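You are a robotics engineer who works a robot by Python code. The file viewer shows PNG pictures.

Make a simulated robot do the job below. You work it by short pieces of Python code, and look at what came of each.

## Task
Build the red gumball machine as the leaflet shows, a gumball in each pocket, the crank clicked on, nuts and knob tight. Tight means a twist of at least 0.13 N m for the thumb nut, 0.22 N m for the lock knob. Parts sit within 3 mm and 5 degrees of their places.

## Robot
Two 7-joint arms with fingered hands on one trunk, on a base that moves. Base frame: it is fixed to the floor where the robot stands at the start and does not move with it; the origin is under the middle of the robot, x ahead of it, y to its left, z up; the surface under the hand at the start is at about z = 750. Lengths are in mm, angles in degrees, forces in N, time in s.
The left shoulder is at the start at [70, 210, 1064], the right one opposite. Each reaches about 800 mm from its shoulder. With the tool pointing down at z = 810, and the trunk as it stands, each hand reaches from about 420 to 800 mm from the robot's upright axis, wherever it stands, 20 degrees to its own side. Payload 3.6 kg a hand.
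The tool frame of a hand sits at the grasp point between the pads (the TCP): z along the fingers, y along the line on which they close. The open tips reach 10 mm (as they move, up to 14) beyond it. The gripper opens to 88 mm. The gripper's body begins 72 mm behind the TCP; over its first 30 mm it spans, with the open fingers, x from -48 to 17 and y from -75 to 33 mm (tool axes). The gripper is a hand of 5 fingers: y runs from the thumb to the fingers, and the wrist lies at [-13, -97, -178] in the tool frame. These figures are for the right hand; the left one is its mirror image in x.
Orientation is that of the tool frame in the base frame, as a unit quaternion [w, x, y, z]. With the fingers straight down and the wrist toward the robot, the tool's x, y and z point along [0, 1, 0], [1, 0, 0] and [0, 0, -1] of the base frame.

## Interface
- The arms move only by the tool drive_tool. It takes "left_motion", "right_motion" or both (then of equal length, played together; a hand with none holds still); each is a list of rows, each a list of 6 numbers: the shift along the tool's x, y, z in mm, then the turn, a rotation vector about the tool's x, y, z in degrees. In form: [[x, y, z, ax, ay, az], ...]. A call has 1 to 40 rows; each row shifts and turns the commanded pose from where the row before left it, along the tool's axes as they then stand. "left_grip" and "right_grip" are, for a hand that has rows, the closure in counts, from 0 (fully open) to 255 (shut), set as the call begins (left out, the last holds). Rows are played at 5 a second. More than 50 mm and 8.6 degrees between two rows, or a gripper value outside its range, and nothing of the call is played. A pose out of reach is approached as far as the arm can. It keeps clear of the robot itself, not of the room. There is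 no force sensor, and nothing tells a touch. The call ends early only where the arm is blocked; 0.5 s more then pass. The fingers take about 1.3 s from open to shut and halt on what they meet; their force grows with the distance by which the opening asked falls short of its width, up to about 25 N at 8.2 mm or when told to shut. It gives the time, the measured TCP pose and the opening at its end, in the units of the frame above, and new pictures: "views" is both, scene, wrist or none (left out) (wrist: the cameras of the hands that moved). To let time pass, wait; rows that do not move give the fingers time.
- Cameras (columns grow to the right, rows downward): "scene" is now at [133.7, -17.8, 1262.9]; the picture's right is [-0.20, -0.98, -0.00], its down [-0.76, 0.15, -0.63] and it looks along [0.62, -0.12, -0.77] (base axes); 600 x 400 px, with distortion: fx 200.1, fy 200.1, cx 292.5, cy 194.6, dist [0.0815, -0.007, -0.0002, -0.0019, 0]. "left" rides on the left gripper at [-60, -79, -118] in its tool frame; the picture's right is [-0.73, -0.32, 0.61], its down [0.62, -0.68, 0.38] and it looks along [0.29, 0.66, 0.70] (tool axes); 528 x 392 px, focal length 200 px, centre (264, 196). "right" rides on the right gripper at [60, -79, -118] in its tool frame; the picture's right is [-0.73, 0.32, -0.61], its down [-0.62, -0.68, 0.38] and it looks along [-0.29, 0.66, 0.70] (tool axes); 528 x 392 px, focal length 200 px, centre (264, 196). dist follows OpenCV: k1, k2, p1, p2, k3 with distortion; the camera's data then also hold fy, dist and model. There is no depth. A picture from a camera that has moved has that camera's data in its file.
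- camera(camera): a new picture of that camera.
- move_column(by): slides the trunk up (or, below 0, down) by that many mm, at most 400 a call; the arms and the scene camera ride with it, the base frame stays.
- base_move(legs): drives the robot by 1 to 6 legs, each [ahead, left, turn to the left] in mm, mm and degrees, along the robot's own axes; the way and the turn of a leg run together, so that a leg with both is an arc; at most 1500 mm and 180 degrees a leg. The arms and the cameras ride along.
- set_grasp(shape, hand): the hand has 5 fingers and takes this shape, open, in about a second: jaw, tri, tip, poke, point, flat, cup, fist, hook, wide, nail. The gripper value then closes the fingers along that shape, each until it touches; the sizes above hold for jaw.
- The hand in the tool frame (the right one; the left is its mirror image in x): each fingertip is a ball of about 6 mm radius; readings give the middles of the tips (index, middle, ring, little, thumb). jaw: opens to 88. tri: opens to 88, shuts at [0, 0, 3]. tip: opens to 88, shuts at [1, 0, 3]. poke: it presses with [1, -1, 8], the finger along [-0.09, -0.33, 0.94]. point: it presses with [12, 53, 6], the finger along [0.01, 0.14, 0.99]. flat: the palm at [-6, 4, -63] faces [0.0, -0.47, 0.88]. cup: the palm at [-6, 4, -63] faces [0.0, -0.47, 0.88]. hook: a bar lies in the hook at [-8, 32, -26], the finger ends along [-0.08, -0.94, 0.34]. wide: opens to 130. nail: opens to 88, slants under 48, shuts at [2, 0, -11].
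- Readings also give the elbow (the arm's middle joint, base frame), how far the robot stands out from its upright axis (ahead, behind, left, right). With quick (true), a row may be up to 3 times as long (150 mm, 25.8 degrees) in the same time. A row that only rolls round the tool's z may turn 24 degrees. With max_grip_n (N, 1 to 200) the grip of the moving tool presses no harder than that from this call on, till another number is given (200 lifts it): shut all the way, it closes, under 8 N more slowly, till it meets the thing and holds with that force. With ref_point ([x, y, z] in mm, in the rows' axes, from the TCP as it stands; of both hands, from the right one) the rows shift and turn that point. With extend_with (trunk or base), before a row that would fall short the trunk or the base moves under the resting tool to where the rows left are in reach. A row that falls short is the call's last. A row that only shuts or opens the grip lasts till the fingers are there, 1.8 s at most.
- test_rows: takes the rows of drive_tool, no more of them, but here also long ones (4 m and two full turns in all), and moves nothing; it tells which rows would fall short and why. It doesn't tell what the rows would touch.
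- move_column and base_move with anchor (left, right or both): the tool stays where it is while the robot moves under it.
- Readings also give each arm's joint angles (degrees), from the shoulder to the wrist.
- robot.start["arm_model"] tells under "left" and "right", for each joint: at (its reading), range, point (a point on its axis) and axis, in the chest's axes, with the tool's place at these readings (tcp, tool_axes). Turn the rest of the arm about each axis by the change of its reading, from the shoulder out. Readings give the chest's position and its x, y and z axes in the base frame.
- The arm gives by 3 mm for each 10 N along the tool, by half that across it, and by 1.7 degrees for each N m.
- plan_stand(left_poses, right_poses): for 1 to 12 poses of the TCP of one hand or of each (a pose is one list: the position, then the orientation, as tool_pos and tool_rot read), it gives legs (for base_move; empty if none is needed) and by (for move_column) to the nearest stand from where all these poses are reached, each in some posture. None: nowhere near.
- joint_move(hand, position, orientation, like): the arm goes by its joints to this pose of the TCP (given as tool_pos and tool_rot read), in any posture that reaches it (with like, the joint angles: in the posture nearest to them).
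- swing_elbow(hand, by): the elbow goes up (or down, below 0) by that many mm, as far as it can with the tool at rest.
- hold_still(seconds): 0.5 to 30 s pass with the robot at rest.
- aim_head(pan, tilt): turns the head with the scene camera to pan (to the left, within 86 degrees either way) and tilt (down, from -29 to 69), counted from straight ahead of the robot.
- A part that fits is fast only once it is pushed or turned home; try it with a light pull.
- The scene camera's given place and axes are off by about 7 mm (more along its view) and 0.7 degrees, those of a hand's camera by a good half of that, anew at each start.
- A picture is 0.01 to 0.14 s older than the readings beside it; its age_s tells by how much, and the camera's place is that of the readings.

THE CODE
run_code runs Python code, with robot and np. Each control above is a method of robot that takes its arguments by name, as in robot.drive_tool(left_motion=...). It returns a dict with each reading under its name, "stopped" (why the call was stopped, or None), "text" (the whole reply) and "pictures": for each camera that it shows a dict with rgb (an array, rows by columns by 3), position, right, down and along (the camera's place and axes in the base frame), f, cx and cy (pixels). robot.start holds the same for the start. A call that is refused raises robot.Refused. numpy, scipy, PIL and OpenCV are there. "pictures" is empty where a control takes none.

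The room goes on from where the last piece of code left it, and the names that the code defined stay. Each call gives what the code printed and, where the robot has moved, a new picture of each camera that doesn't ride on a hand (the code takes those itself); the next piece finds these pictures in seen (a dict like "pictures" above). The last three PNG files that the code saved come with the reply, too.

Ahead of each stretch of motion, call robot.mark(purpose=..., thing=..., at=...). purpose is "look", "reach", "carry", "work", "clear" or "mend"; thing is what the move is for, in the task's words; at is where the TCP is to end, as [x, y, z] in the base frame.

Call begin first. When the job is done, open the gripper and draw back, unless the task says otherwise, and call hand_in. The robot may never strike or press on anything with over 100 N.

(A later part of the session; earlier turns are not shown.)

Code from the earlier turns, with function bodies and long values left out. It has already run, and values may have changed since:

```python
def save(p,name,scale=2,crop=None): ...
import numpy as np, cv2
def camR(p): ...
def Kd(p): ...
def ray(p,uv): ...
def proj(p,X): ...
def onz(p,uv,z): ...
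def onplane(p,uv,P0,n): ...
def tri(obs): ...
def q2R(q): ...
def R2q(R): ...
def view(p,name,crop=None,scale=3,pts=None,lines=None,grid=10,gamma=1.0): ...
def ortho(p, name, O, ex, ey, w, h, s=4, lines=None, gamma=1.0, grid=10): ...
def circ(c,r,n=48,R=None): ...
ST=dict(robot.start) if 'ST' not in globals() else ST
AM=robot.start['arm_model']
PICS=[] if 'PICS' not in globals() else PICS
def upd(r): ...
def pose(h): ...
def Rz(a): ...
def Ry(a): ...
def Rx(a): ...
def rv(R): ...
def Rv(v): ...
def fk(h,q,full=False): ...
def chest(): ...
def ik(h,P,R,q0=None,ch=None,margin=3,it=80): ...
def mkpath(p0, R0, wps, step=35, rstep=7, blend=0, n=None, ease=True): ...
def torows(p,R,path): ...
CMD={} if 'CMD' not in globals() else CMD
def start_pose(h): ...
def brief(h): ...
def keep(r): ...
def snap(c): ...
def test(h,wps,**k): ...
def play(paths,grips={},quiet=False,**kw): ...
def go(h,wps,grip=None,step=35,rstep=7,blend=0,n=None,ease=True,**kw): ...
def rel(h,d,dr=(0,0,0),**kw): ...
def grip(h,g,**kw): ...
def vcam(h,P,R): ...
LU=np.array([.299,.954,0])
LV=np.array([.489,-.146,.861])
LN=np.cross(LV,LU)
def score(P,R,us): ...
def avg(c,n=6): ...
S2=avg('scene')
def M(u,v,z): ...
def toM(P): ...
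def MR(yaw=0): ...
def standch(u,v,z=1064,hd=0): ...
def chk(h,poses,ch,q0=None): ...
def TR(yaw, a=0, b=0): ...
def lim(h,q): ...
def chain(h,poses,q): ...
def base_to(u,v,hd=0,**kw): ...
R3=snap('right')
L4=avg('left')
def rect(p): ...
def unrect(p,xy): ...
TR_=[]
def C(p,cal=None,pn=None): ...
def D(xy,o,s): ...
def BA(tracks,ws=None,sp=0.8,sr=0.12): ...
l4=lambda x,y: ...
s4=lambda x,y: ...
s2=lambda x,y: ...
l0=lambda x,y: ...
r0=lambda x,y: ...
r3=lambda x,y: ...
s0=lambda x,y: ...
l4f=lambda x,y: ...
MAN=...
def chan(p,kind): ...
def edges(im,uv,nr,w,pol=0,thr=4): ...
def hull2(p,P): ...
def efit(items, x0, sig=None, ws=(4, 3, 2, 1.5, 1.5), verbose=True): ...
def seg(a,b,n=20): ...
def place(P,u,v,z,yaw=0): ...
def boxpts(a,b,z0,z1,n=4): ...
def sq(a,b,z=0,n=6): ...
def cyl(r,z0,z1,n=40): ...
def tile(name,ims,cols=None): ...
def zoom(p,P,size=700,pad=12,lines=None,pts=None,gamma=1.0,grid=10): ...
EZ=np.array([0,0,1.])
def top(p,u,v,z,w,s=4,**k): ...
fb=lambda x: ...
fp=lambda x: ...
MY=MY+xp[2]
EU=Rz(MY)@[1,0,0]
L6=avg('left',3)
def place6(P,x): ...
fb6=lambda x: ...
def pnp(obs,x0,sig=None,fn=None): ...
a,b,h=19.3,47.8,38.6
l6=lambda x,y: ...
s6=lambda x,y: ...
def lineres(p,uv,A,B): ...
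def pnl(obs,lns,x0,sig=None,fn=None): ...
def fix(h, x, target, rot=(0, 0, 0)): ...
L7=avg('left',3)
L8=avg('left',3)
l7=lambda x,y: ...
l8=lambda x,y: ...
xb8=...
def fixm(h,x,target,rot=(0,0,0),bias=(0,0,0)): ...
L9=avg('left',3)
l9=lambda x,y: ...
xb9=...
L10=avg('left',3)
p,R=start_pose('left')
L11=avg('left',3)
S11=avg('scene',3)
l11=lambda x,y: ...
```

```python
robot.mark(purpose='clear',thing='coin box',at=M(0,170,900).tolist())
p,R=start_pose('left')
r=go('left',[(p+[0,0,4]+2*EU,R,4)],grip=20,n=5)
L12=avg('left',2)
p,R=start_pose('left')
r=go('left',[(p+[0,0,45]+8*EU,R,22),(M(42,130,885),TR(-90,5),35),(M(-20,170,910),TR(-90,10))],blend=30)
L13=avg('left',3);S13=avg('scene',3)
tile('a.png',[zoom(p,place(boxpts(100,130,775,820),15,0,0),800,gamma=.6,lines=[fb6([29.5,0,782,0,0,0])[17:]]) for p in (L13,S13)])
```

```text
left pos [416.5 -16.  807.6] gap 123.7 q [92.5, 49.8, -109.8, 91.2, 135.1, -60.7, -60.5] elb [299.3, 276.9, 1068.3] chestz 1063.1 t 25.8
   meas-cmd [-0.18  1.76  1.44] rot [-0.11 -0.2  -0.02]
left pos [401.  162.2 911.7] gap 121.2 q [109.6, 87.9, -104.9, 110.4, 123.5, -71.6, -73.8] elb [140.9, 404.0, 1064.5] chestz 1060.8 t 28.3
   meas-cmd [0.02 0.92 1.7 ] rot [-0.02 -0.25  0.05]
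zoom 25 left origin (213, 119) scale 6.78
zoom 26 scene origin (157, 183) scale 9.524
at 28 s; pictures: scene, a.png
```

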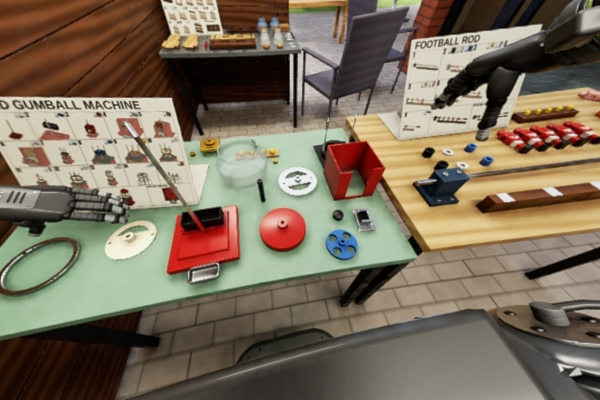

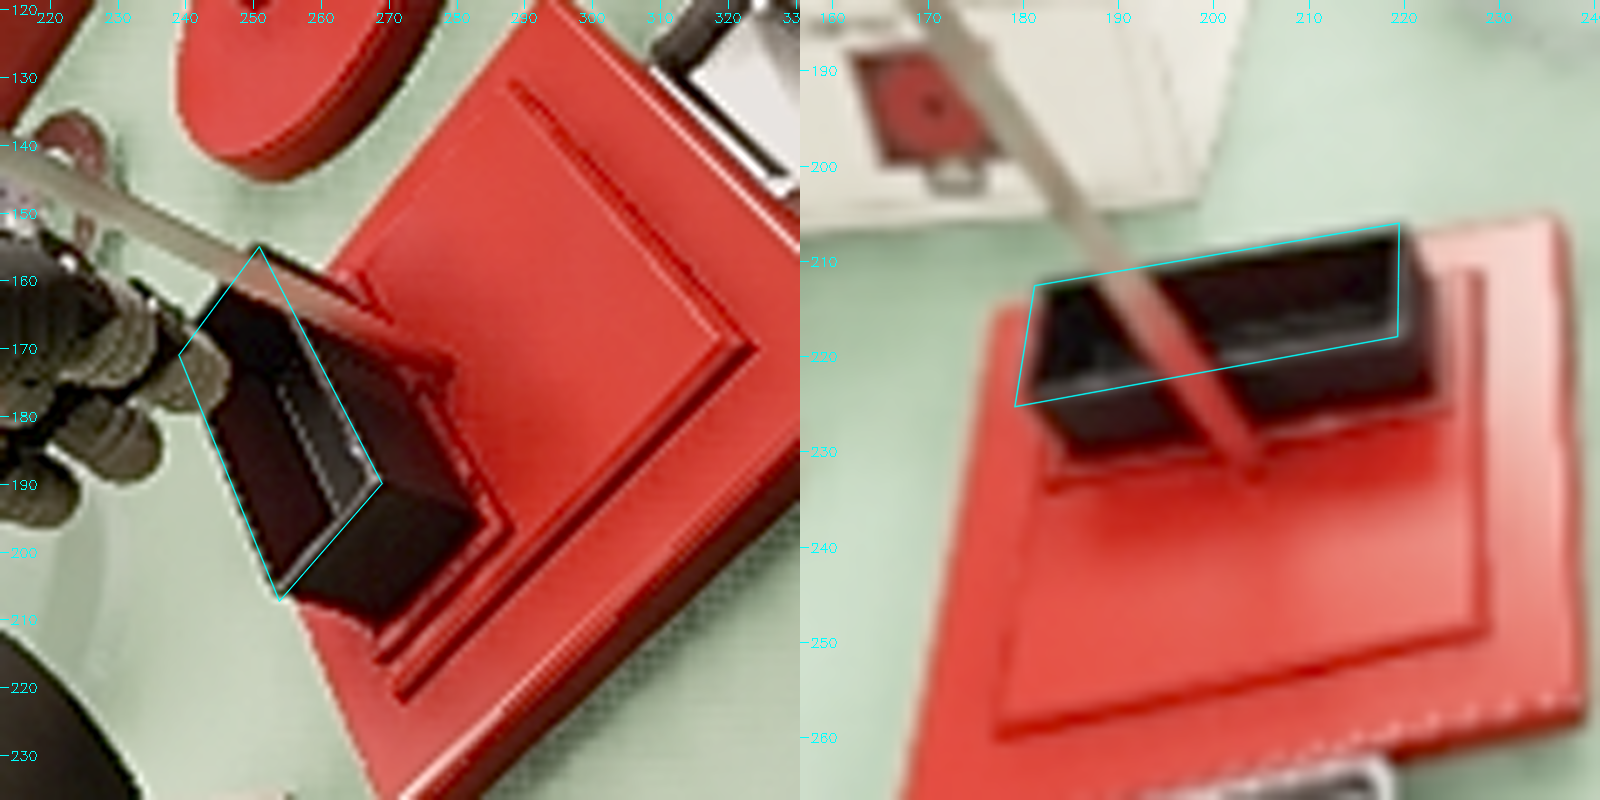

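```python
fbd=lambda x:place(boxpts(x[3],x[3],x[4],x[5]),x[0],x[1],0,x[2])
c0=toM(np.array([402,-10,0])+Rz(-11.8)@[105,-458,0])
xbd=efit([(p,fbd,'hull','redn',1) for p in (S2,S13,R3,L4,L13)],[c0[0],c0[1],-3,130,752,876])
ims=[zoom(p,[M(0,0,1040),M(0,0,1110)],600,lines=[seg(M(0,0,1000),M(0,0,1090),2)]) for p in (S2,S13)]+[zoom(R3,fbd(xbd),600,lines=[fbd(xbd)[17:]])];tile('a.png',ims)
def bodyposes(u,v,yaw,z,a=25,du=6):
    return {h:(place([[du,s*63,0]],u,v,z,yaw)[0],TR(yaw-s*90,s*a)) for h,s in(('left',1),('right',-1))}
x,y,th=ST['robot x, y, heading'];ur,vr,_=toM([x,y,0]);print(ur,vr)
for a in (20,30,40):
  for z0 in (1200,1250,1300):
    ch=standch(ur,vr,z0,th-MY);seq=[bodyposes(*xbd[:3],854,a),bodyposes(*xbd[:3],1000,a),bodyposes(30,-200,0,1215,a),bodyposes(0,0,0,1215,a),bodyposes(0,0,0,1050,a),bodyposes(0,0,0,874,a)]
    o=[]
    for h_ in('left','right'):
        w,ol=chain(h_,[s[h_]+(ch,) for s in seq],AM['left']['at'] if h_=='left' else [90,40,-100,80,140,-40,-70]);o.append(np.round([k[1] for k in ol]));o.append(round(min(lim(h_,k[0]).min() for k in ol)))
    print(a,z0,*o)
```

```text
fit [ 109.12 -459.14   -1.93  130.41  755.29  868.85] sd [0.45 0.38 0.33 0.52 0.61 0.65] n,med [(156, 0.29), (120, 0.23), (146, 0.67), (91, 0.51), (76, 0.33)]
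zoom 7 scene origin (224, 116) scale 10.0
zoom 26 scene origin (105, 107) scale 9.677
zoom 9 right origin (133, 124) scale 4.839
-441.97479787526413 -156.6824087827377
20 1200 [10.  0.  0.  0.  0.  0.] 8 [0. 0. 0. 0. 0. 0.] 19
20 1250 [22.  0.  0.  0.  0.  0.] 8 [0. 0. 0. 0. 0. 0.] 23
20 1300 [37.  2.  0.  0.  0.  0.] 8 [0. 0. 0. 0. 0. 0.] 20
30 1200 [0. 0. 0. 0. 0. 0.] 8 [0. 0. 0. 0. 0. 0.] 25
30 1250 [10.  0.  0.  0.  0.  0.] 8 [0. 0. 0. 0. 0. 0.] 21
30 1300 [27.  0.  0.  0.  0.  0.] 8 [0. 0. 0. 0. 0. 0.] 18
40 1200 [0. 0. 0. 0. 0. 0.] 8 [0. 0. 0. 0. 0. 0.] 19
40 1250 [2. 0. 0. 0. 0. 0.] 8 [0. 0. 0. 0. 0. 0.] 16
40 1300 [19.  0.  0.  0.  0.  0.] 8 [0. 0. 0. 0. 0. 0.] 14
at 28 s; pictures: a.png
```

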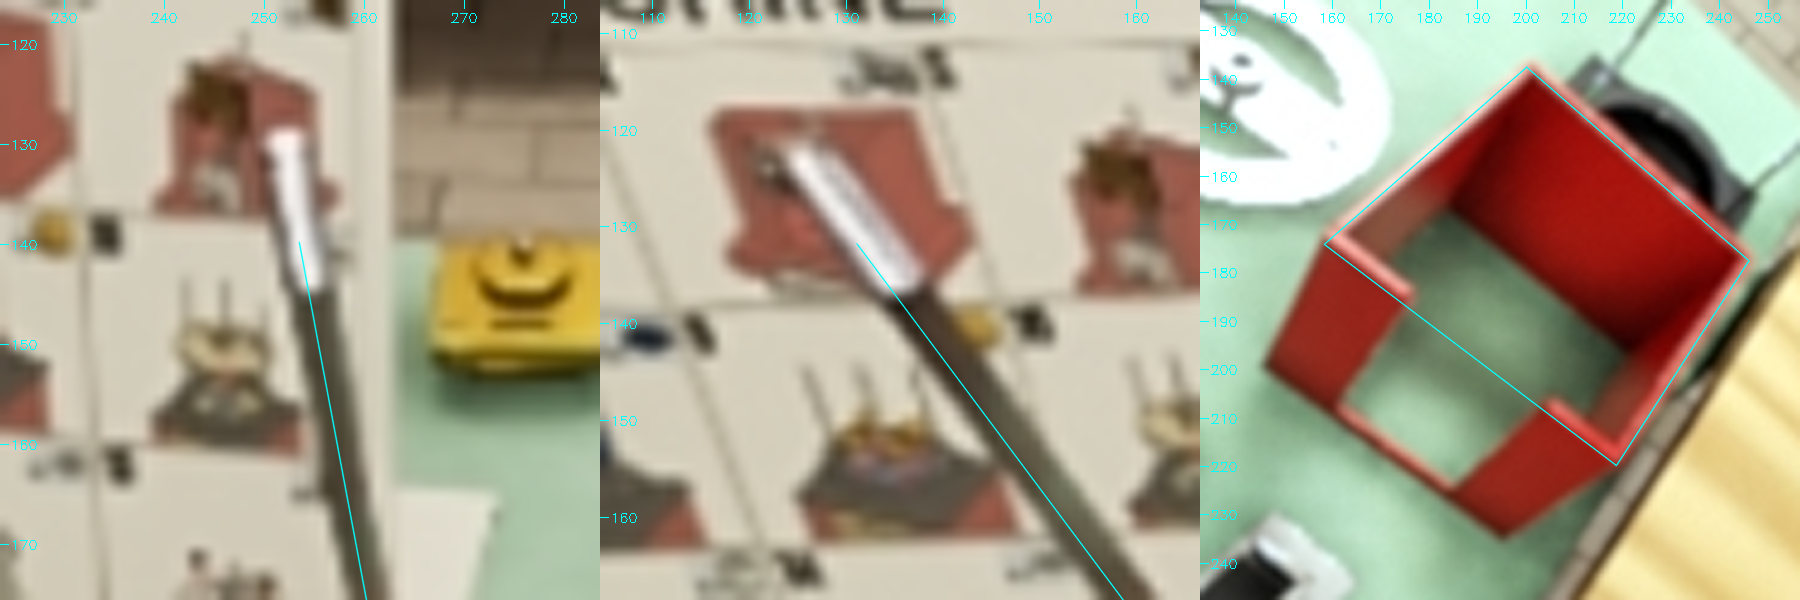

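```python
def column(by,**kw):
    r=upd(robot.move_column(by=float(by),**kw));CMD.clear();print('chest',ST['chest position'],r['stopped']);return r
def shape(h,s):
    r=upd(robot.set_grasp(shape=s,hand=h));print(h,s,ST[h+'_fingertips'],ST[h+'_finger_gap']);return r
def test2(wl,wr):
    a={}
    for h,w in(('left',wl),('right',wr)):
        p,R=start_pose(h);a[h+'_motion']=torows(p,R,[(np.array(x[0],float),x[1]) for x in w])
    return robot.test_rows(**a)['text']
BP=bodyposes(xbd[0],xbd[1],xbd[2],852,30)
robot.mark(purpose='reach',thing='red body',at=BP['left'][0].tolist())
column(135);shape('left','jaw')
seq=[bodyposes(*xbd[:3],925,30),BP,bodyposes(*xbd[:3],1000,30),bodyposes(30,-200,0,1230,30),bodyposes(0,0,0,1230,30),bodyposes(0,0,0,1050,30),bodyposes(0,0,0,872,30)]
WL=[(M(-125,70,1040),TR(-90,25)),(M(-110,-170,1020),TR(-91,30))]
pr,Rr=pose('right')
WR=[(pr,Rr),(pr,Rr)]
print(test2(WL+[s['left'] for s in seq],WR+[s['right'] for s in seq]))
print(brief('right'))
```

```text
chest [-69.3, -82.6, 1197.5] None
left jaw [[-5.8, 49.0, 3.0], [9.0, 51.1, 2.6], [22.5, 53.5, -1.4], [36.1, 50.7, -18.1], [0.2, -50.5, 0.9]] 80.3
left hand would fall short: row 1, 2, 3 (row 1: joint 4 at its end (1 is at the shoulder); short by 26.0 mm and 3.0 degrees; another posture of the arm reaches the last pose; with extend_with the robot looks for a place from which the rows are in reach)
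left fingertips at the last pose, as now bent (base frame): [[394.0, 2.0, 868.0], [407.0, -1.0, 874.0], [416.0, -4.0, 884.0], [420.0, -2.0, 904.0], [416.0, 99.0, 871.0]]
right fingertips at the last pose, as now bent (base frame): [[388.0, -25.0, 869.0], [401.0, -27.0, 875.0], [411.0, -29.0, 884.0], [414.0, -31.0, 905.0], [373.0, -123.0, 872.0]]
right pos [ 229.9 -496.2 1218.1] gap 87.7 q [30.0, 121.2, -3.9, 125.5, 110.6, -63.6, 31.5] elb [-150.9, -549.8, 1346.3] chestz 1197.6 t 31.6
at 33 s; pictures: scene
```

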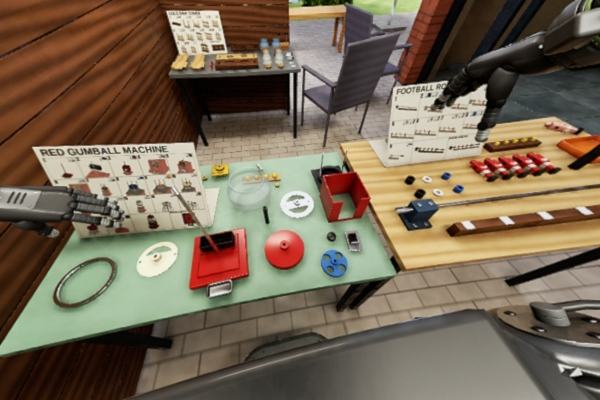

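```python
src=r'''
def handsph(h,P,R):
    s=1 if h=='right' else -1
    L=[([5,35,0],9),([-23,35,0],9),([-36,35,-14],9),([0,-35,0],10),([0,-45,-40],18),([0,-50,-80],22),([-2,15,-60],20),([-30,15,-60],20),([-5,-15,-95],25),([-25,-15,-95],25),([-13,-55,-125],40),([-13,-97,-178],48),([60,-79,-122],20),([30,-85,-140],18)]
    return [(P+R@(np.array(c)*[s,1,1]),r) for c,r in L]
def clear(h,path,obst,q=None,ch=None,every=1,verbose=True):
    q=np.array(ST[h+'_joint angles']) if q is None else q;best={k:(1e9,) for k in obst};we=0
    for i,(P,R) in list(enumerate(path))[::every]+[(len(path)-1,path[-1])]:
        q,e,pts=ik(h,P,R,q,ch,it=25);we=max(we,e)
        S=[(c,r,'hand%d'%j) for j,(c,r) in enumerate(handsph(h,P,R))]+[(pts[3]+(pts[5]-pts[3])*t,70-18*t,'fore') for t in np.linspace(0,1,9)]+[(pts[1]+(pts[3]-pts[1])*t,65,'upper') for t in np.linspace(0,1,6)]
        for k,f in obst.items():
            for c,r,n in S:
                d=f(toM(c))-r
                if d<best[k][0]: best[k]=(round(d),i,n)
    if verbose: print(h,'rows',len(path),'ikerr',round(we,1),best,'q',np.round(q).astype(int))
    return q
def vcyl(u,v,r,z0,z1): return lambda c:np.hypot(max(np.hypot(c[0]-u,c[1]-v)-r,0),max(c[2]-z1,z0-c[2],0))
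def vbox(u,v,a,b,z0,z1): return lambda c:np.linalg.norm(np.maximum([abs(c[0]-u)-a/2,abs(c[1]-v)-b/2,max(c[2]-z1,z0-c[2])],0))
def leafd(c):
    d=M(*c)-LO;l=np.array([d@LU,d@LV,d@LN]);return np.linalg.norm(l-np.clip(l,[0,0,-5],[410,300,0]))
'''
open('h5.py','w').write(src);exec(src)
Xl=BA(TR_+[v for k,v in MAN.items() if k!='b_bfr'],[0.5]*len(TR_)+[1]*(len(MAN)-1))[:len(TR_)] if False else np.array([tri([(C(PICS[i]),uv) for i,uv in t])[0] for t in TR_])
c=np.median(Xl,0);n=np.linalg.svd(Xl-Xl.mean(0))[2][2];n*=np.sign(n[2]);LN=n;LU=np.cross(LN,EZ);LU/=np.linalg.norm(LU);LV=np.cross(LU,LN)
LO=onplane(C(S2),(264,205),Xl.mean(0),LN);print(LN,LU,LV,toM(LO),[toM(onplane(C(S2),uv,Xl.mean(0),LN)) for uv in[(262.6,100.7),(134,193.7),(106,88)]])
OB=dict(rod=vcyl(0,0,4,750,1110),leaf=leafd,globe=vcyl(232,-112,80,750,880),hop=vbox(280,-478,130,130,750,915),sleeve=vcyl(80,-160,8,750,860))
BPu=bodyposes(*xbd[:3],915,30)
WL=[(M(-15,135,1150),TR(-90,15)),(M(20,-130,1150),TR(-91,25)),(M(100,-380,980),BPu['left'][1]),BPu['left']+(25,)]
WR=[(M(90,-545,1000),BPu['right'][1]),BPu['right']+(25,)]
pl=mkpath(*start_pose('left'),WL,42,7,70);prr=mkpath(*start_pose('right'),WR,40,7,50,n=len(pl))
clear('left',pl,OB);clear('right',prr,OB)
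print(test2(pl+[s['left'] for s in seq[1:]],prr+[s['right'] for s in seq[1:]]))
```

```text
[-0.82  0.27  0.5 ] [ 0.31  0.95 -0.  ] [ 0.48 -0.15  0.86] [122.43  31.8  754.76] [array([ 272.29,   16.09, 1014.32]), array([175.36, 449.14, 754.69]), array([ 323.39,  426.96, 1012.51])]
left rows 21 ikerr 0.2 {'rod': (30, 5, 'hand0'), 'leaf': (259, 0, 'hand2'), 'globe': (187, 20, 'hand3'), 'hop': (71, 20, 'hand1'), 'sleeve': (186, 20, 'hand4')} q [  89  -14 -116   58   81  -24  -15]
right rows 21 ikerr 0.1 {'rod': (462, 0, 'upper'), 'leaf': (505, 20, 'hand2'), 'globe': (303, 20, 'hand1'), 'hop': (73, 20, 'hand1'), 'sleeve': (316, 20, 'hand0')} q [ 34  58 -29  81 100 -65 -99]
every row is in reach
left fingertips at the last pose, as now bent (base frame): [[394.0, 2.0, 868.0], [407.0, -1.0, 874.0], [417.0, -4.0, 884.0], [420.0, -2.0, 904.0], [416.0, 99.0, 871.0]]
right fingertips at the last pose, as now bent (base frame): [[388.0, -25.0, 868.0], [401.0, -27.0, 874.0], [411.0, -29.0, 884.0], [414.0, -31.0, 904.0], [373.0, -123.0, 872.0]]
at 35 s; pictures: scene
```

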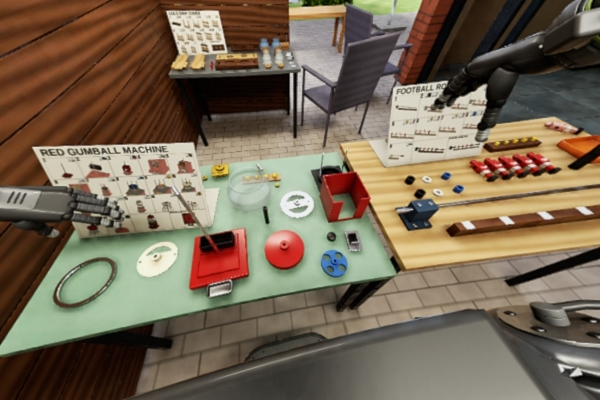

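```python
r=play({'left':pl,'right':prr},{'left':150,'right':150},max_grip_n=200)
L14=avg('left',3);R14=avg('right',3);S14=avg('scene',3)
tile('a.png',[view(p,None,scale=1.8,grid=40,gamma=.8) for p in (L14,R14)])
```

```text
left pos [ 430.4 -422.   917.3] gap 36.8 q [78.7, -9.8, -97.8, 59.8, 66.5, -35.0, -20.6] elb [309.8, -28.3, 1138.4] chestz 1198.0 t 42.6
   meas-cmd [-0.79 -1.29  2.3 ] rot [ 0.05  0.24 -0.38]
right pos [ 402.3 -546.9  914.3] gap 36.4 q [33.9, 60.4, -31.5, 83.0, 101.6, -62.4, -99.2] elb [10.2, -575.6, 1074.3] chestz 1198.0 t 42.6
   meas-cmd [-1.45 -3.22 -0.7 ] rot [-0.08 -0.08 -0.04]
at 43 s; pictures: scene, a.png
```

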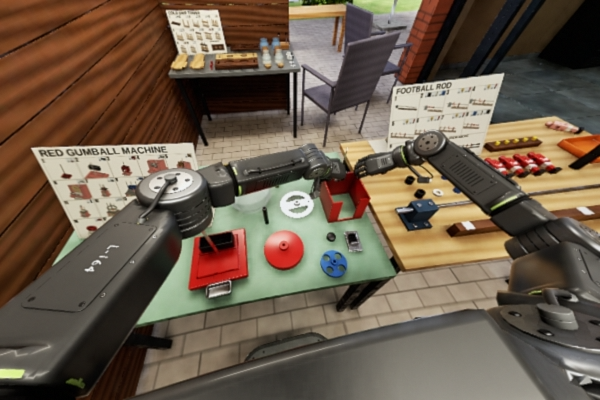

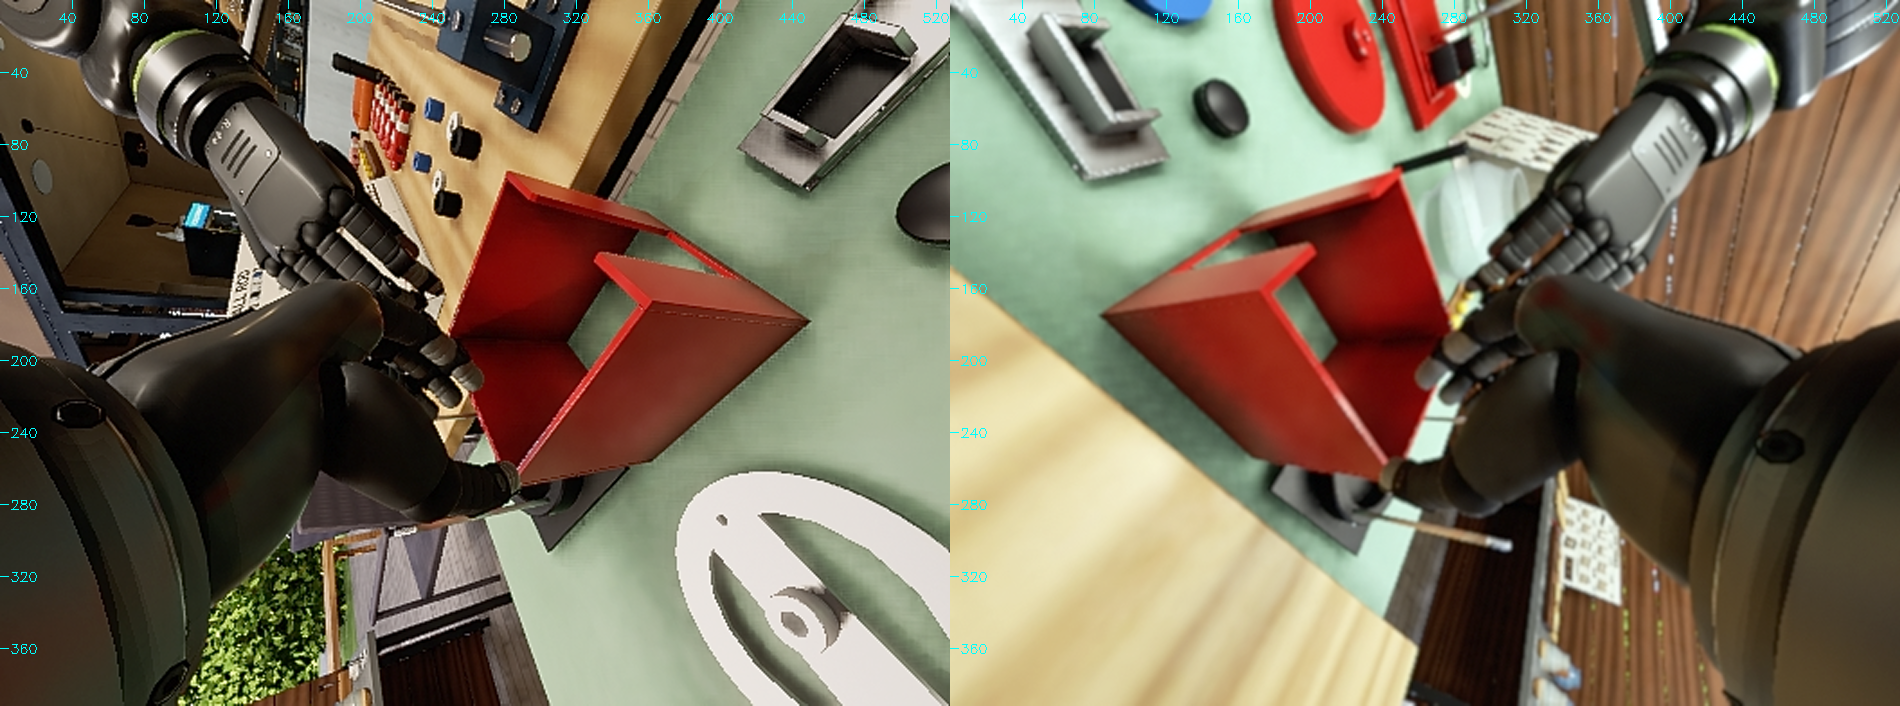

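```python
view(L14,'a.png',(235,85,460,315),5,gamma=.8,grid=20)
view(R14,'b.png',(70,85,295,315),5,gamma=.8,grid=20)
tile('c.png',[view(L14,None,(400,0,528,120),7,gamma=.7),view(R14,None,(0,0,135,120),7,gamma=.8)])
```

```text
at 43 s; pictures: a.png, b.png, c.png
```

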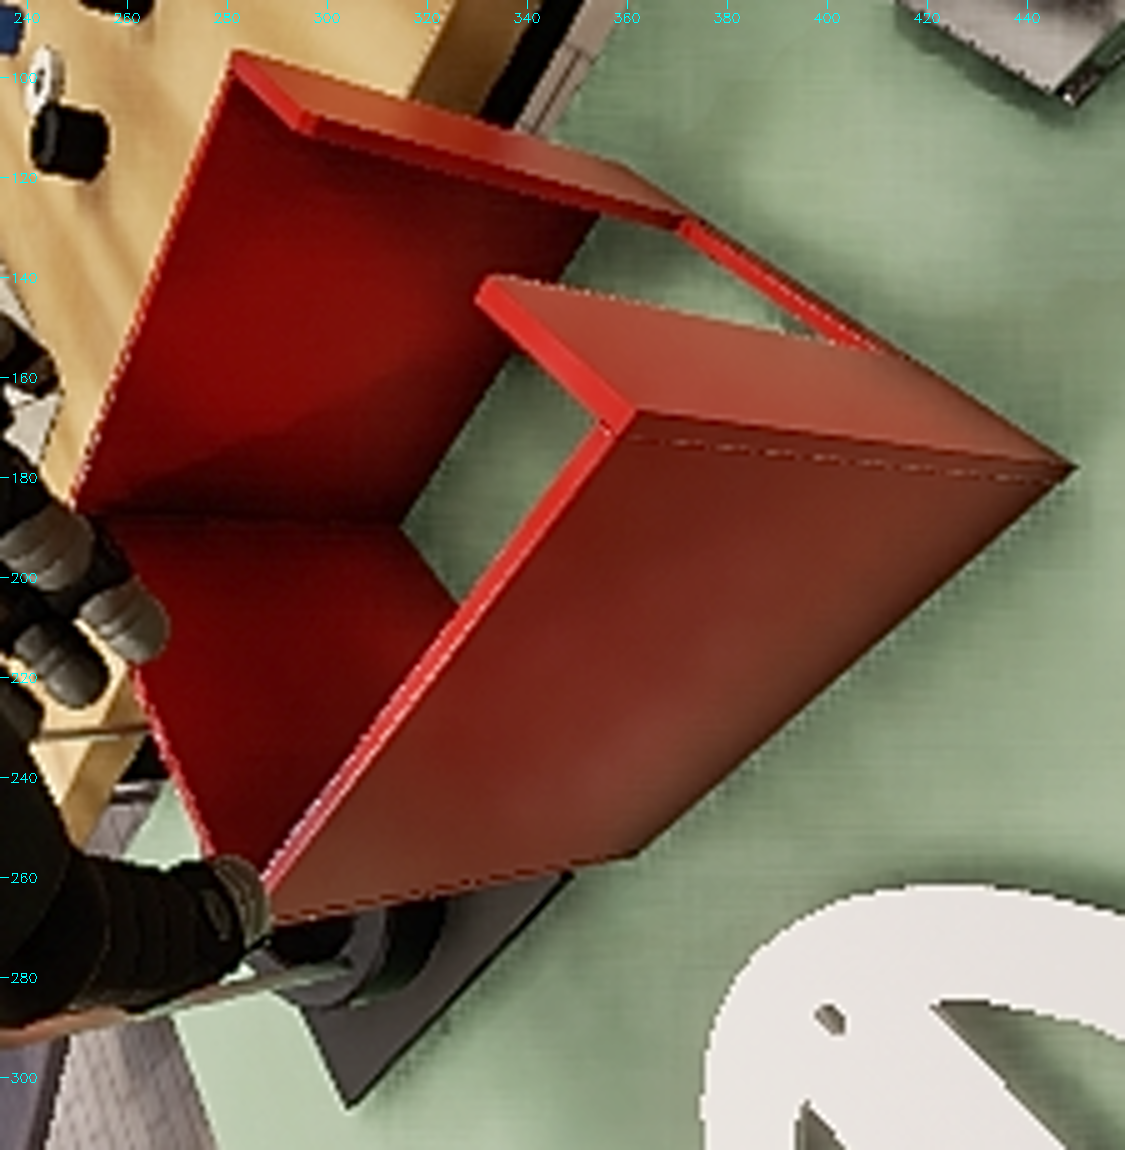

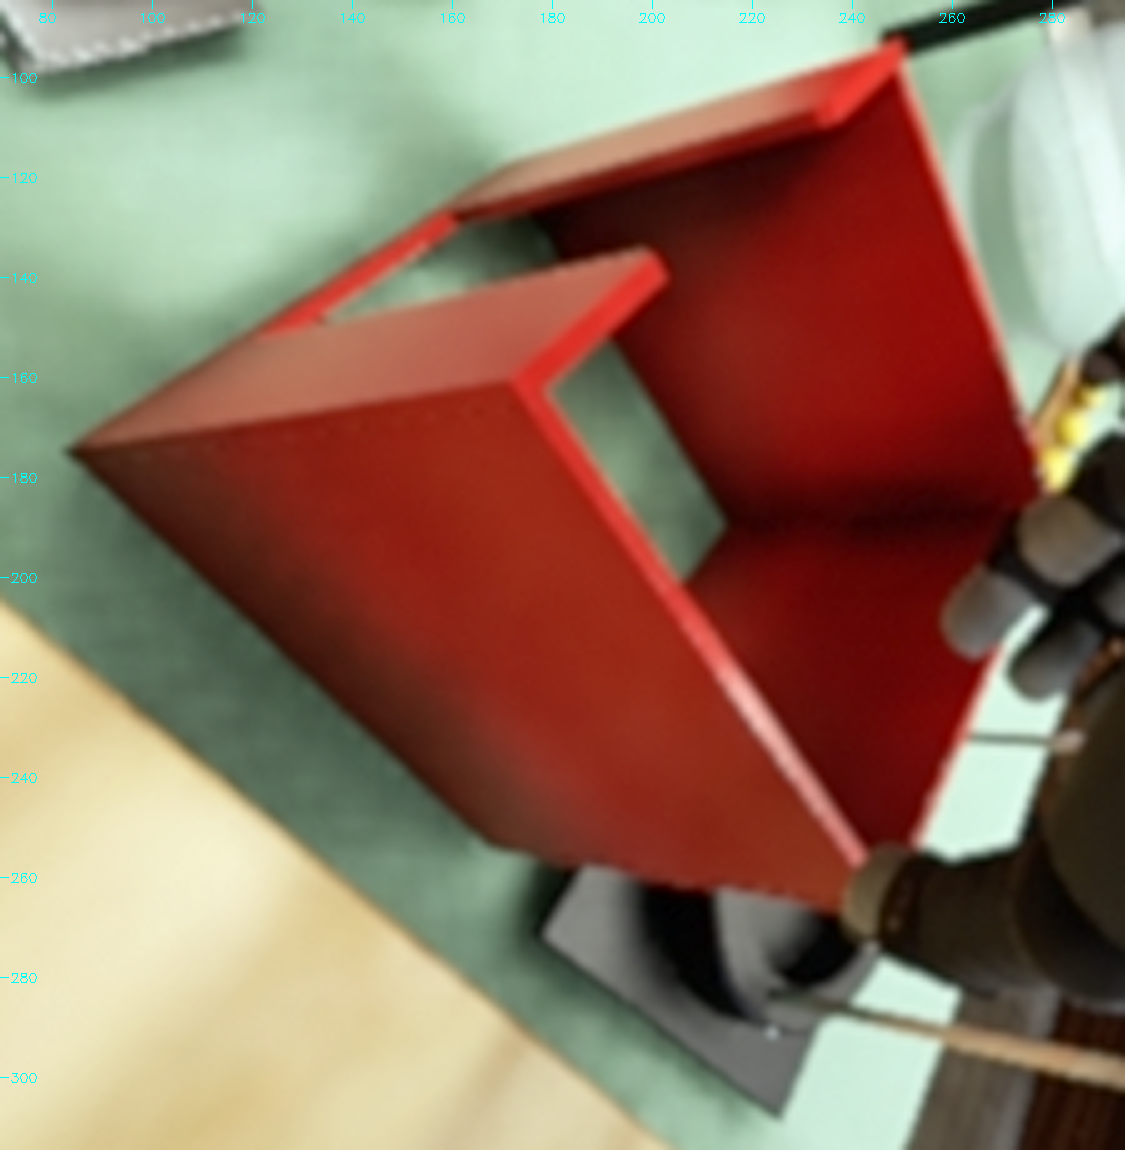

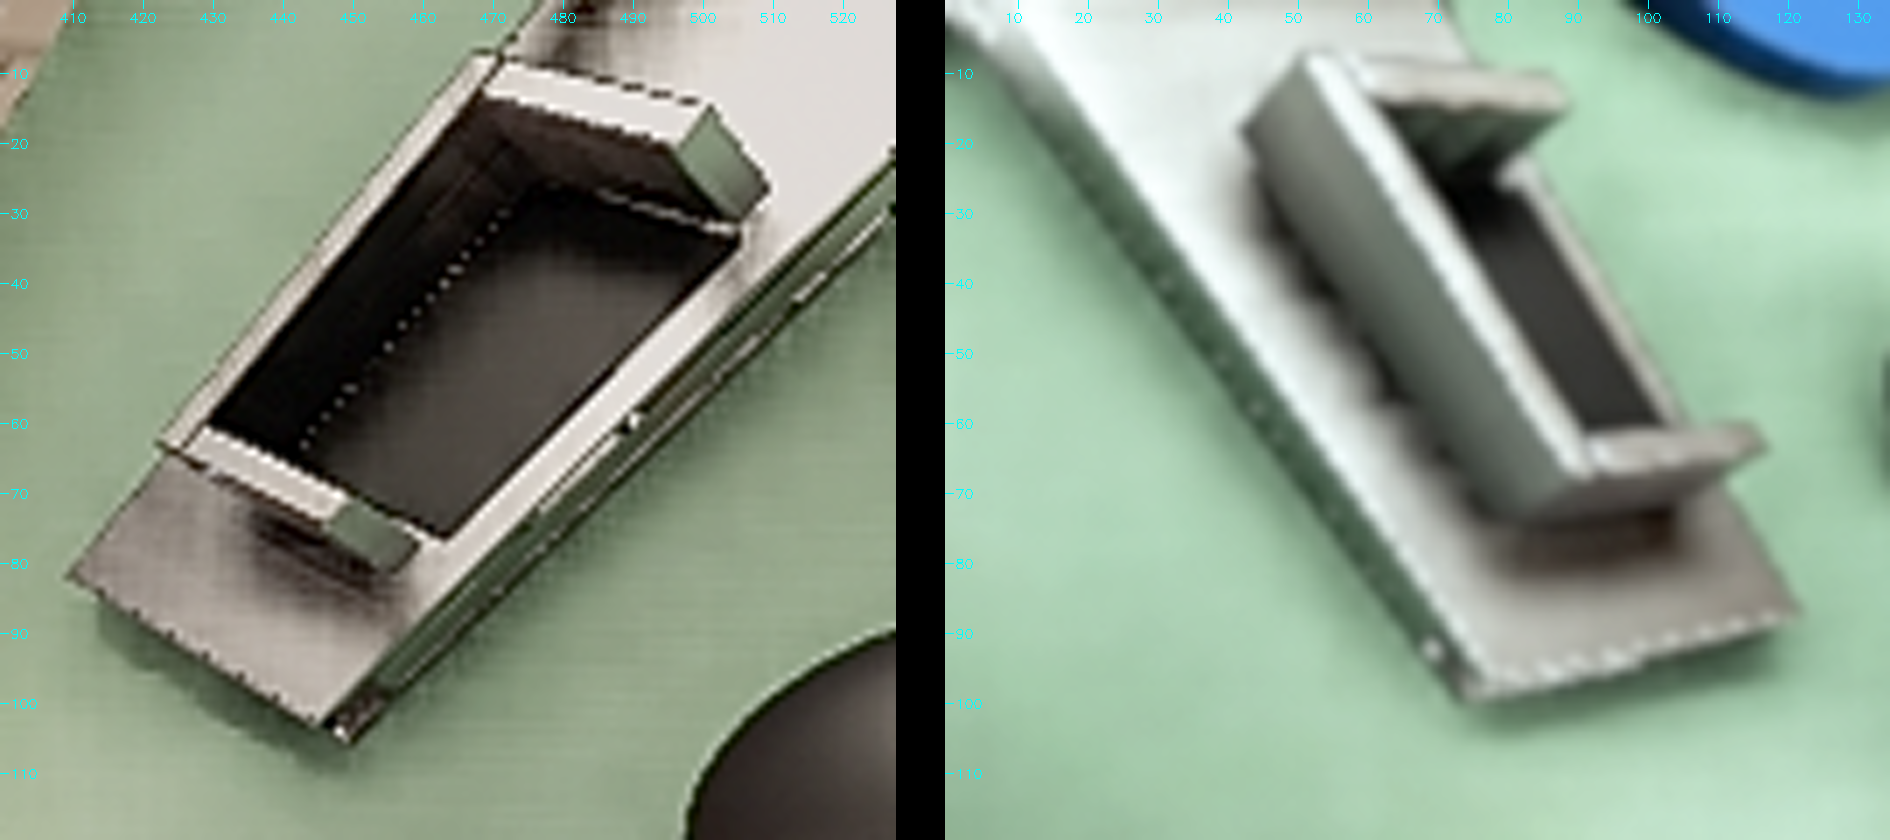

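```python
def mk(p,o,s,dx=0,dy=0): return lambda x,y:(p['id'],D((x-dx,y-dy),o,s))
l=mk(L14,(235,85),5);r_=mk(R14,(70,85),5);lc=mk(L14,(400,0),7);rc=mk(R14,(0,0),7,945)
MAN['b_tfl']+=[l(638,409),r_(898,38)];MAN['b_tfr']+=[l(235,50),r_(512,378)];MAN['b_bfl']+=[l(1078,466),r_(508,166)]
MAN['b_bfr']=[s0(1398,718),r3(587,706),r0(518,712),l(628,162),r_(67,451)]
MAN['b_bfr'].pop(2);MAN['b_bfr'].append(r0(518,712)) if False else None
MAN['b_bbl']=[l(637,856),s0(970,465),l4f(587,391)]
MAN['stubLf']=[l(492,276),r_(815,106),s0(1314,522),r3(528,552)];MAN['stubLb']=[l(474,297),r_(828,124)]
MAN['stubRf']=[l(316,118),r_(648,248),r3(613,622)];MAN['stubRb']=[l(298,132),r_(668,273)]
MAN['hop_bl']=[l(347,1103),s0(888,246)];MAN['top_rh']=[l(831,1018),s0(869,490)]
MAN['c_pr']=[lc(65,577),rc(1478,688)];MAN['c_pl']=[lc(322,725),rc(1803,608)];MAN['c_h1']=[lc(155,443),rc(1572,470)];MAN['c_h2']=[lc(478,50),rc(1308,52)];MAN['c_k1']=[lc(328,521),rc(1768,447)];MAN['c_k2']=[lc(708,103),rc(1553,75)]
MAN['rodfoot']=[l4(272,472),s4(1040,300),s2(1004,326)];MAN.pop('rodfoot')
MAN['ridge']=[(L6['id'],l6(735,675)),(L7['id'],l7(723,690)),(L8['id'],l8(627,598)),mk(L9,(188,152),3.889)(600,587),mk(L13,(213,119),6.78)(511,527),l4(298,648)]
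MAN['plat_fl']=[mk(L6,(191,87),2.778)(769,427),mk(L13,(213,119),6.78)(758,349),l4(562,516)]
MAN['plat_bl']=[mk(L9,(188,152),3.889)(344,762),mk(L13,(213,119),6.78)(402,703),l4(165,803)]
def runBA(show=True):
    X=BA(TR_+list(MAN.values()),[0.5]*len(TR_)+[1]*len(MAN));out={}
    for (n,t),x in zip(MAN.items(),X[len(TR_):]):
        out[n]=x
        if show is True or (show and n in show): print(n,toM(x),np.round([np.linalg.norm(e) for e in tri([(C(PICS[i]),uv) for i,uv in t])[1]],1))
    return out
XP=runBA()
```

```text
scene [  2.91   0.61 -15.84  -0.18  -0.18   0.15] +- [1.77 1.91 1.54 0.17 0.13 0.11]
left [ 3.51 -1.39 -0.8  -0.01 -0.08  0.53] +- [0.94 0.93 1.   0.12 0.11 0.1 ]
right [-0.47  0.81  0.81  0.3  -0.44  0.27] +- [1.21 1.13 1.64 0.16 0.17 0.12]
0 scene 117 med 0.04 [-0.22 -0.28  0.17 -0.05 -0.04  0.01]
1 left 22 med 0.05 [-0.69 -1.05 -0.68 -0.15  0.11 -0.06]
2 right 26 med 0.08 [-0.12  0.22 -0.72  0.04 -0.01  0.01]
3 left 68 med 0.05 [-0.22  0.3   0.25 -0.03 -0.02  0.  ]
5 left 36 med 0.05 [ 0.34 -0.11 -0.03  0.06 -0.01 -0.01]
7 scene 110 med 0.04 [-0.12 -0.    0.26  0.01  0.01 -0.05]
8 left 49 med 0.05 [ 0.55  0.56 -0.48 -0.02  0.04 -0.02]
9 right 13 med 0.16 [-0.26  0.13  0.6   0.01  0.04  0.06]
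10 scene 76 med 0.03 [ 0.09  0.01 -0.07  0.02  0.   -0.  ]
11 left 31 med 0.32 [-1.14 -0.1   0.71 -0.01 -0.12  0.05]
12 scene 101 med 0.04 [ 0.14  0.18 -0.21  0.03  0.03  0.04]
14 left 2 med 0.15 [ 0.54 -0.91 -0.22 -0.05 -0.05 -0.03]
16 left 1 med 0.07 [ 0.58  0.21  0.    0.01 -0.03  0.01]
18 left 1 med 0.08 [-0.08  0.88 -0.18  0.05  0.01  0.  ]
20 left 2 med 0.09 [ 0.52  0.49  0.25  0.03 -0.04  0.01]
25 left 3 med 0.19 [-0.27 -0.32  0.15 -0.04  0.04 -0.01]
27 left 17 med 0.09 [ 0.04 -0.52 -0.   -0.09  0.04 -0.05]
28 right 14 med 0.09 [ 0.32  0.31  0.21  0.06 -0.01 -0.03]
box_br [-42.69 133.83 789.54] [0.5 0.3 0.1]
box_bl [-51.6  231.07 788.48] [0.2 0.1 0. ]
box_fl [-90.66 226.46 789.58] [1.8 0.4 0.4]
box_fr [-80.9  128.61 787.99] [0.5 0.2 0.1]
box_fl0 [-89.59 226.73 749.7 ] [0.5 0.2 0.4]
brush_r [ 43.67 147.22 755.32] [0.2 0.2 0.1]
base_fl0 [-84.2   82.41 753.79] [0.1 0.5 0.5]
ball4 [ 325.57 -230.37  765.43] [0.4 1.1 0.6 0.4]
nutA [ 273.98 -233.09  760.71] [0.1 0.2 0.1]
lidhole [ -23.55 -208.91  791.84] [0.2 0.6 0.3]
wheelhole [-104.42 -358.59  772.48] [0.1 0.2]
tophole [ 152.07 -295.86  774.89] [0.4 0.9 0.3]
b_tfl [  45.66 -391.49  874.9 ] [0.5 0.4 0.8 0.2]
b_tfr [  40.32 -521.88  874.98] [0.1 0.3 0.4 0.6]
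b_tbl [ 175.72 -397.38  876.62] [0.3 1.4 0.8 0.5]
b_tbr [ 167.37 -526.51  875.97] [0.1 0.1]
b_bfl [  46.73 -392.93  751.74] [1.  0.6 0.5 0.9 1.4 1.1]
b_bfr [  40.32 -521.3   752.55] [0.3 0.2 0.4 1.2]
b_bbl [ 176.27 -399.09  751.84] [0.3 0.3 0.3]
stubLf [  44.8  -427.04  872.27] [1.8 2.1 0.7 0.9]
stubLb [  48.47 -427.47  873.28] [0. 0.]
stubRf [  41.7  -486.78  872.93] [0.3 0.5 0.2]
stubRb [  45.43 -487.83  874.88] [0. 0.]
hop_bl [ 341.8  -408.95  752.91] [1.4 0.6]
top_rh [ 161.65 -347.76  753.35] [0. 0.]
c_pr [ -10.88 -480.86  761.61] [0.2 0.4]
c_pl [  -4.27 -435.3   762.53] [0.6 0.5]
c_h1 [ -24.85 -465.08  782.92] [0.4 0.4]
c_h2 [ -62.84 -458.34  782.8 ] [0. 0.]
c_k1 [ -21.08 -439.21  782.76] [0. 0.]
c_k2 [ -58.84 -433.26  782.88] [0.2 0.2]
ridge [  4.12  55.36 787.01] [0.4 0.  0.2 0.2 0.3 0.1]
plat_fl [-63.03  60.61 775.56] [0.7 0.3 0.3]
plat_bl [ 59.    60.45 777.13] [0.6 0.1 0.1]
at 43 s; pictures: none, as the robot has not moved
```

```python
xbd=np.array([108.2,-459.8,-2.7])
BP=bodyposes(*xbd,853,30)
def bias(h): return pose(h)[0]-CMD[h][0]
BI={h:bias(h) for h in('left','right')}
robot.mark(purpose='reach',thing='red body',at=BP['left'][0].tolist())
r=play({h:mkpath(*start_pose(h),[(BP[h][0]-BI[h],BP[h][1])],18) for h in BP})
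r=play({h:[start_pose(h)] for h in BP},{'left':255,'right':255})
print(ST['left_fingertips'],ST['right_fingertips'])
L15=snap('left');R15=snap('right')
tile('a.png',[view(p,None,scale=1.6,grid=40,gamma=.8) for p in (L15,R15)])
```

```text
left pos [ 430.3 -423.4  852.7] gap 36.8 q [67.5, -12.2, -92.8, 51.0, 60.8, -32.2, -29.6] elb [286.0, -35.4, 1082.0] chestz 1197.8 t 44.4
   meas-cmd [-1.46 -3.24  2.  ] rot [-0.08  0.01 -0.11]
right pos [ 401.2 -543.5  853. ] gap 36.4 q [29.7, 56.1, -32.3, 77.8, 100.6, -58.1, -105.3] elb [13.1, -563.2, 1050.6] chestz 1197.8 t 44.4
   meas-cmd [-2.13 -2.67 -0.7 ] rot [-0.04 -0.11  0.14]
left pos [ 430.3 -423.1  852.5] gap 0.0 q [67.5, -12.1, -92.8, 51.2, 60.9, -32.2, -29.8] elb [287.4, -36.2, 1083.4] chestz 1197.8 t 47.3
   meas-cmd [-1.46 -2.94  1.8 ] rot [-0.06 -0.11 -0.22]
right pos [ 402.4 -542.4  852.5] gap 0.0 q [29.9, 56.1, -32.4, 77.8, 100.4, -58.1, -105.1] elb [13.1, -563.2, 1050.6] chestz 1197.8 t 47.3
   meas-cmd [-0.93 -1.57 -1.2 ] rot [-0.14  0.04  0.12]
[[-5.2, 4.0, 3.7], [7.8, 3.7, 2.5], [22.5, 5.3, 0.5], [36.4, 0.9, -10.9], [-0.7, -6.1, 2.0]] [[4.8, 3.1, 3.6], [-11.5, 3.0, 2.7], [-22.9, 2.2, 1.3], [-35.8, 0.0, -9.3], [0.5, -7.6, 2.2]]
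at 47 s; pictures: scene, a.png
```

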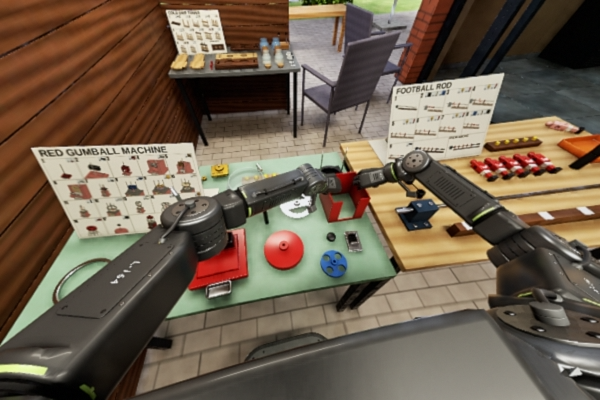

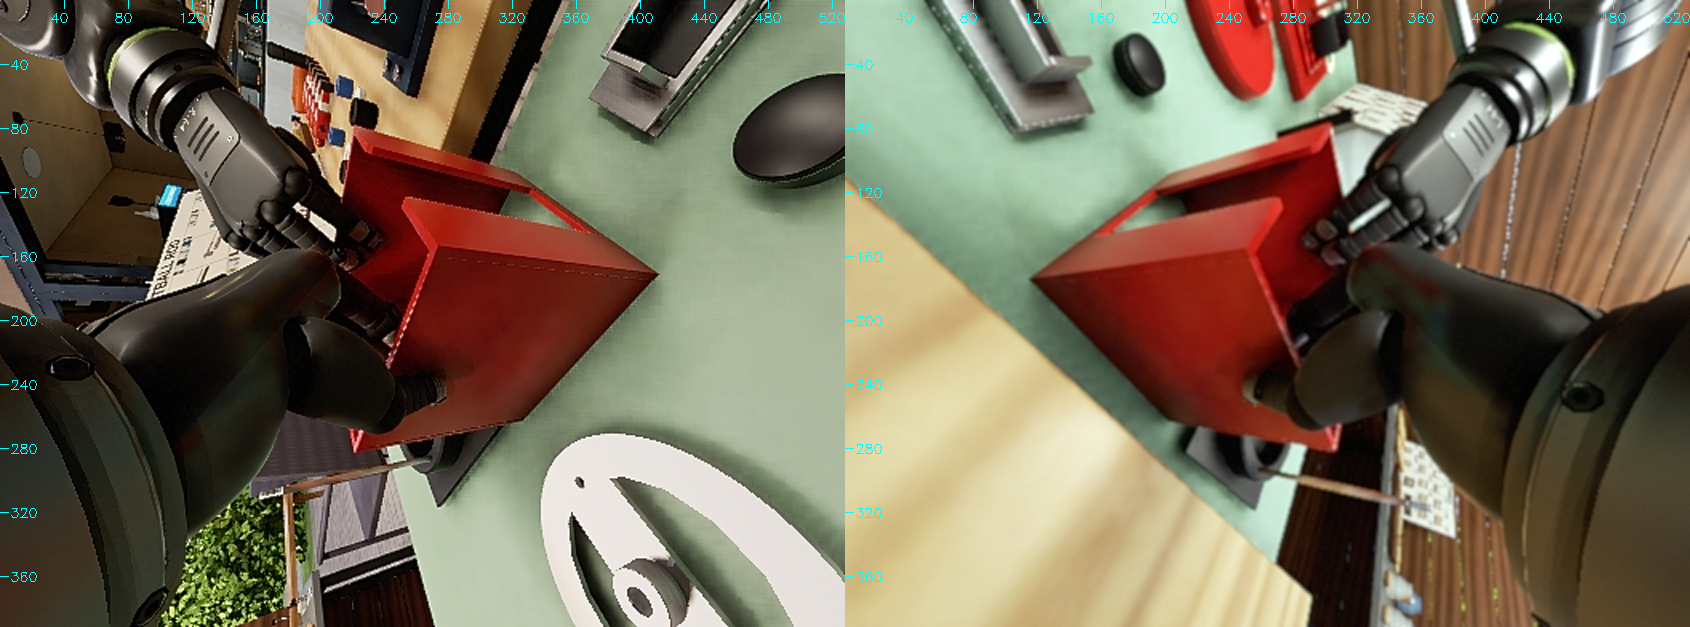

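```python
def hold2(x):
    P=M(x[0],x[1],x[2]);R=Rz(MY)@Rv(x[3:6]) if len(x)==6 else Rz(MY+x[3]);G={}
    for h in('left','right'):
        p,Rh=start_pose(h);G[h]=(R.T@(p-P),R.T@Rh)
    return (P,R),G
def carry2(cur,G,wps,**k):
    path=mkpath(*cur,[(M(*w[:3]),Rz(MY)@(Rz(w[3]) if np.ndim(w[3])==0 else Rv(w[3])))+tuple(w[4:]) for w in wps],**k)
    return path[-1],{h:[(P+R@G[h][0],R@G[h][1]) for P,R in path] for h in G}
cur,G=hold2([108.2,-459.8,751.7,-2.7])
W=[(108.2,-459.8,830,-2.7,18),(80,-430,1040,-2),(50,-280,1135,-1),(0,0,1135,0)]
_,pp=carry2(cur,G,W,step=28,blend=70)
for h in pp: clear(h,pp[h],dict(rod=OB['rod']))
robot.mark(purpose='carry',thing='red body',at=M(6,63,873).tolist())
cur,pp=carry2(cur,G,W[:1]);r=play(pp)
L16=snap('left');R16=snap('right')
tile('a.png',[view(p,None,scale=1.6,grid=40,gamma=.8) for p in (L16,R16)])
```

```text
left rows 31 ikerr 0.3 {'rod': (3, 5, 'fore')} q [ 93  71 -53 116 113 -78 -47]
right rows 31 ikerr 0.1 {'rod': (117, 30, 'hand0')} q [104  14 -67 103  83 -74  -8]
left pos [ 431.5 -420.7  929.4] gap 0.0 q [74.7, -8.6, -88.5, 61.5, 61.3, -41.1, -25.1] elb [311.6, -22.0, 1118.3] chestz 1198.3 t 49.9
   meas-cmd [-0.26 -0.54  0.4 ] rot [-0.06 -0.11 -0.22]
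right pos [ 401.  -541.5  932.3] gap 0.0 q [34.1, 61.4, -30.1, 86.2, 100.4, -63.3, -95.2] elb [8.7, -581.2, 1079.1] chestz 1198.3 t 49.9
   meas-cmd [-2.33 -0.67  0.3 ] rot [-0.12  0.15  0.12]
at 50 s; pictures: scene, a.png
```

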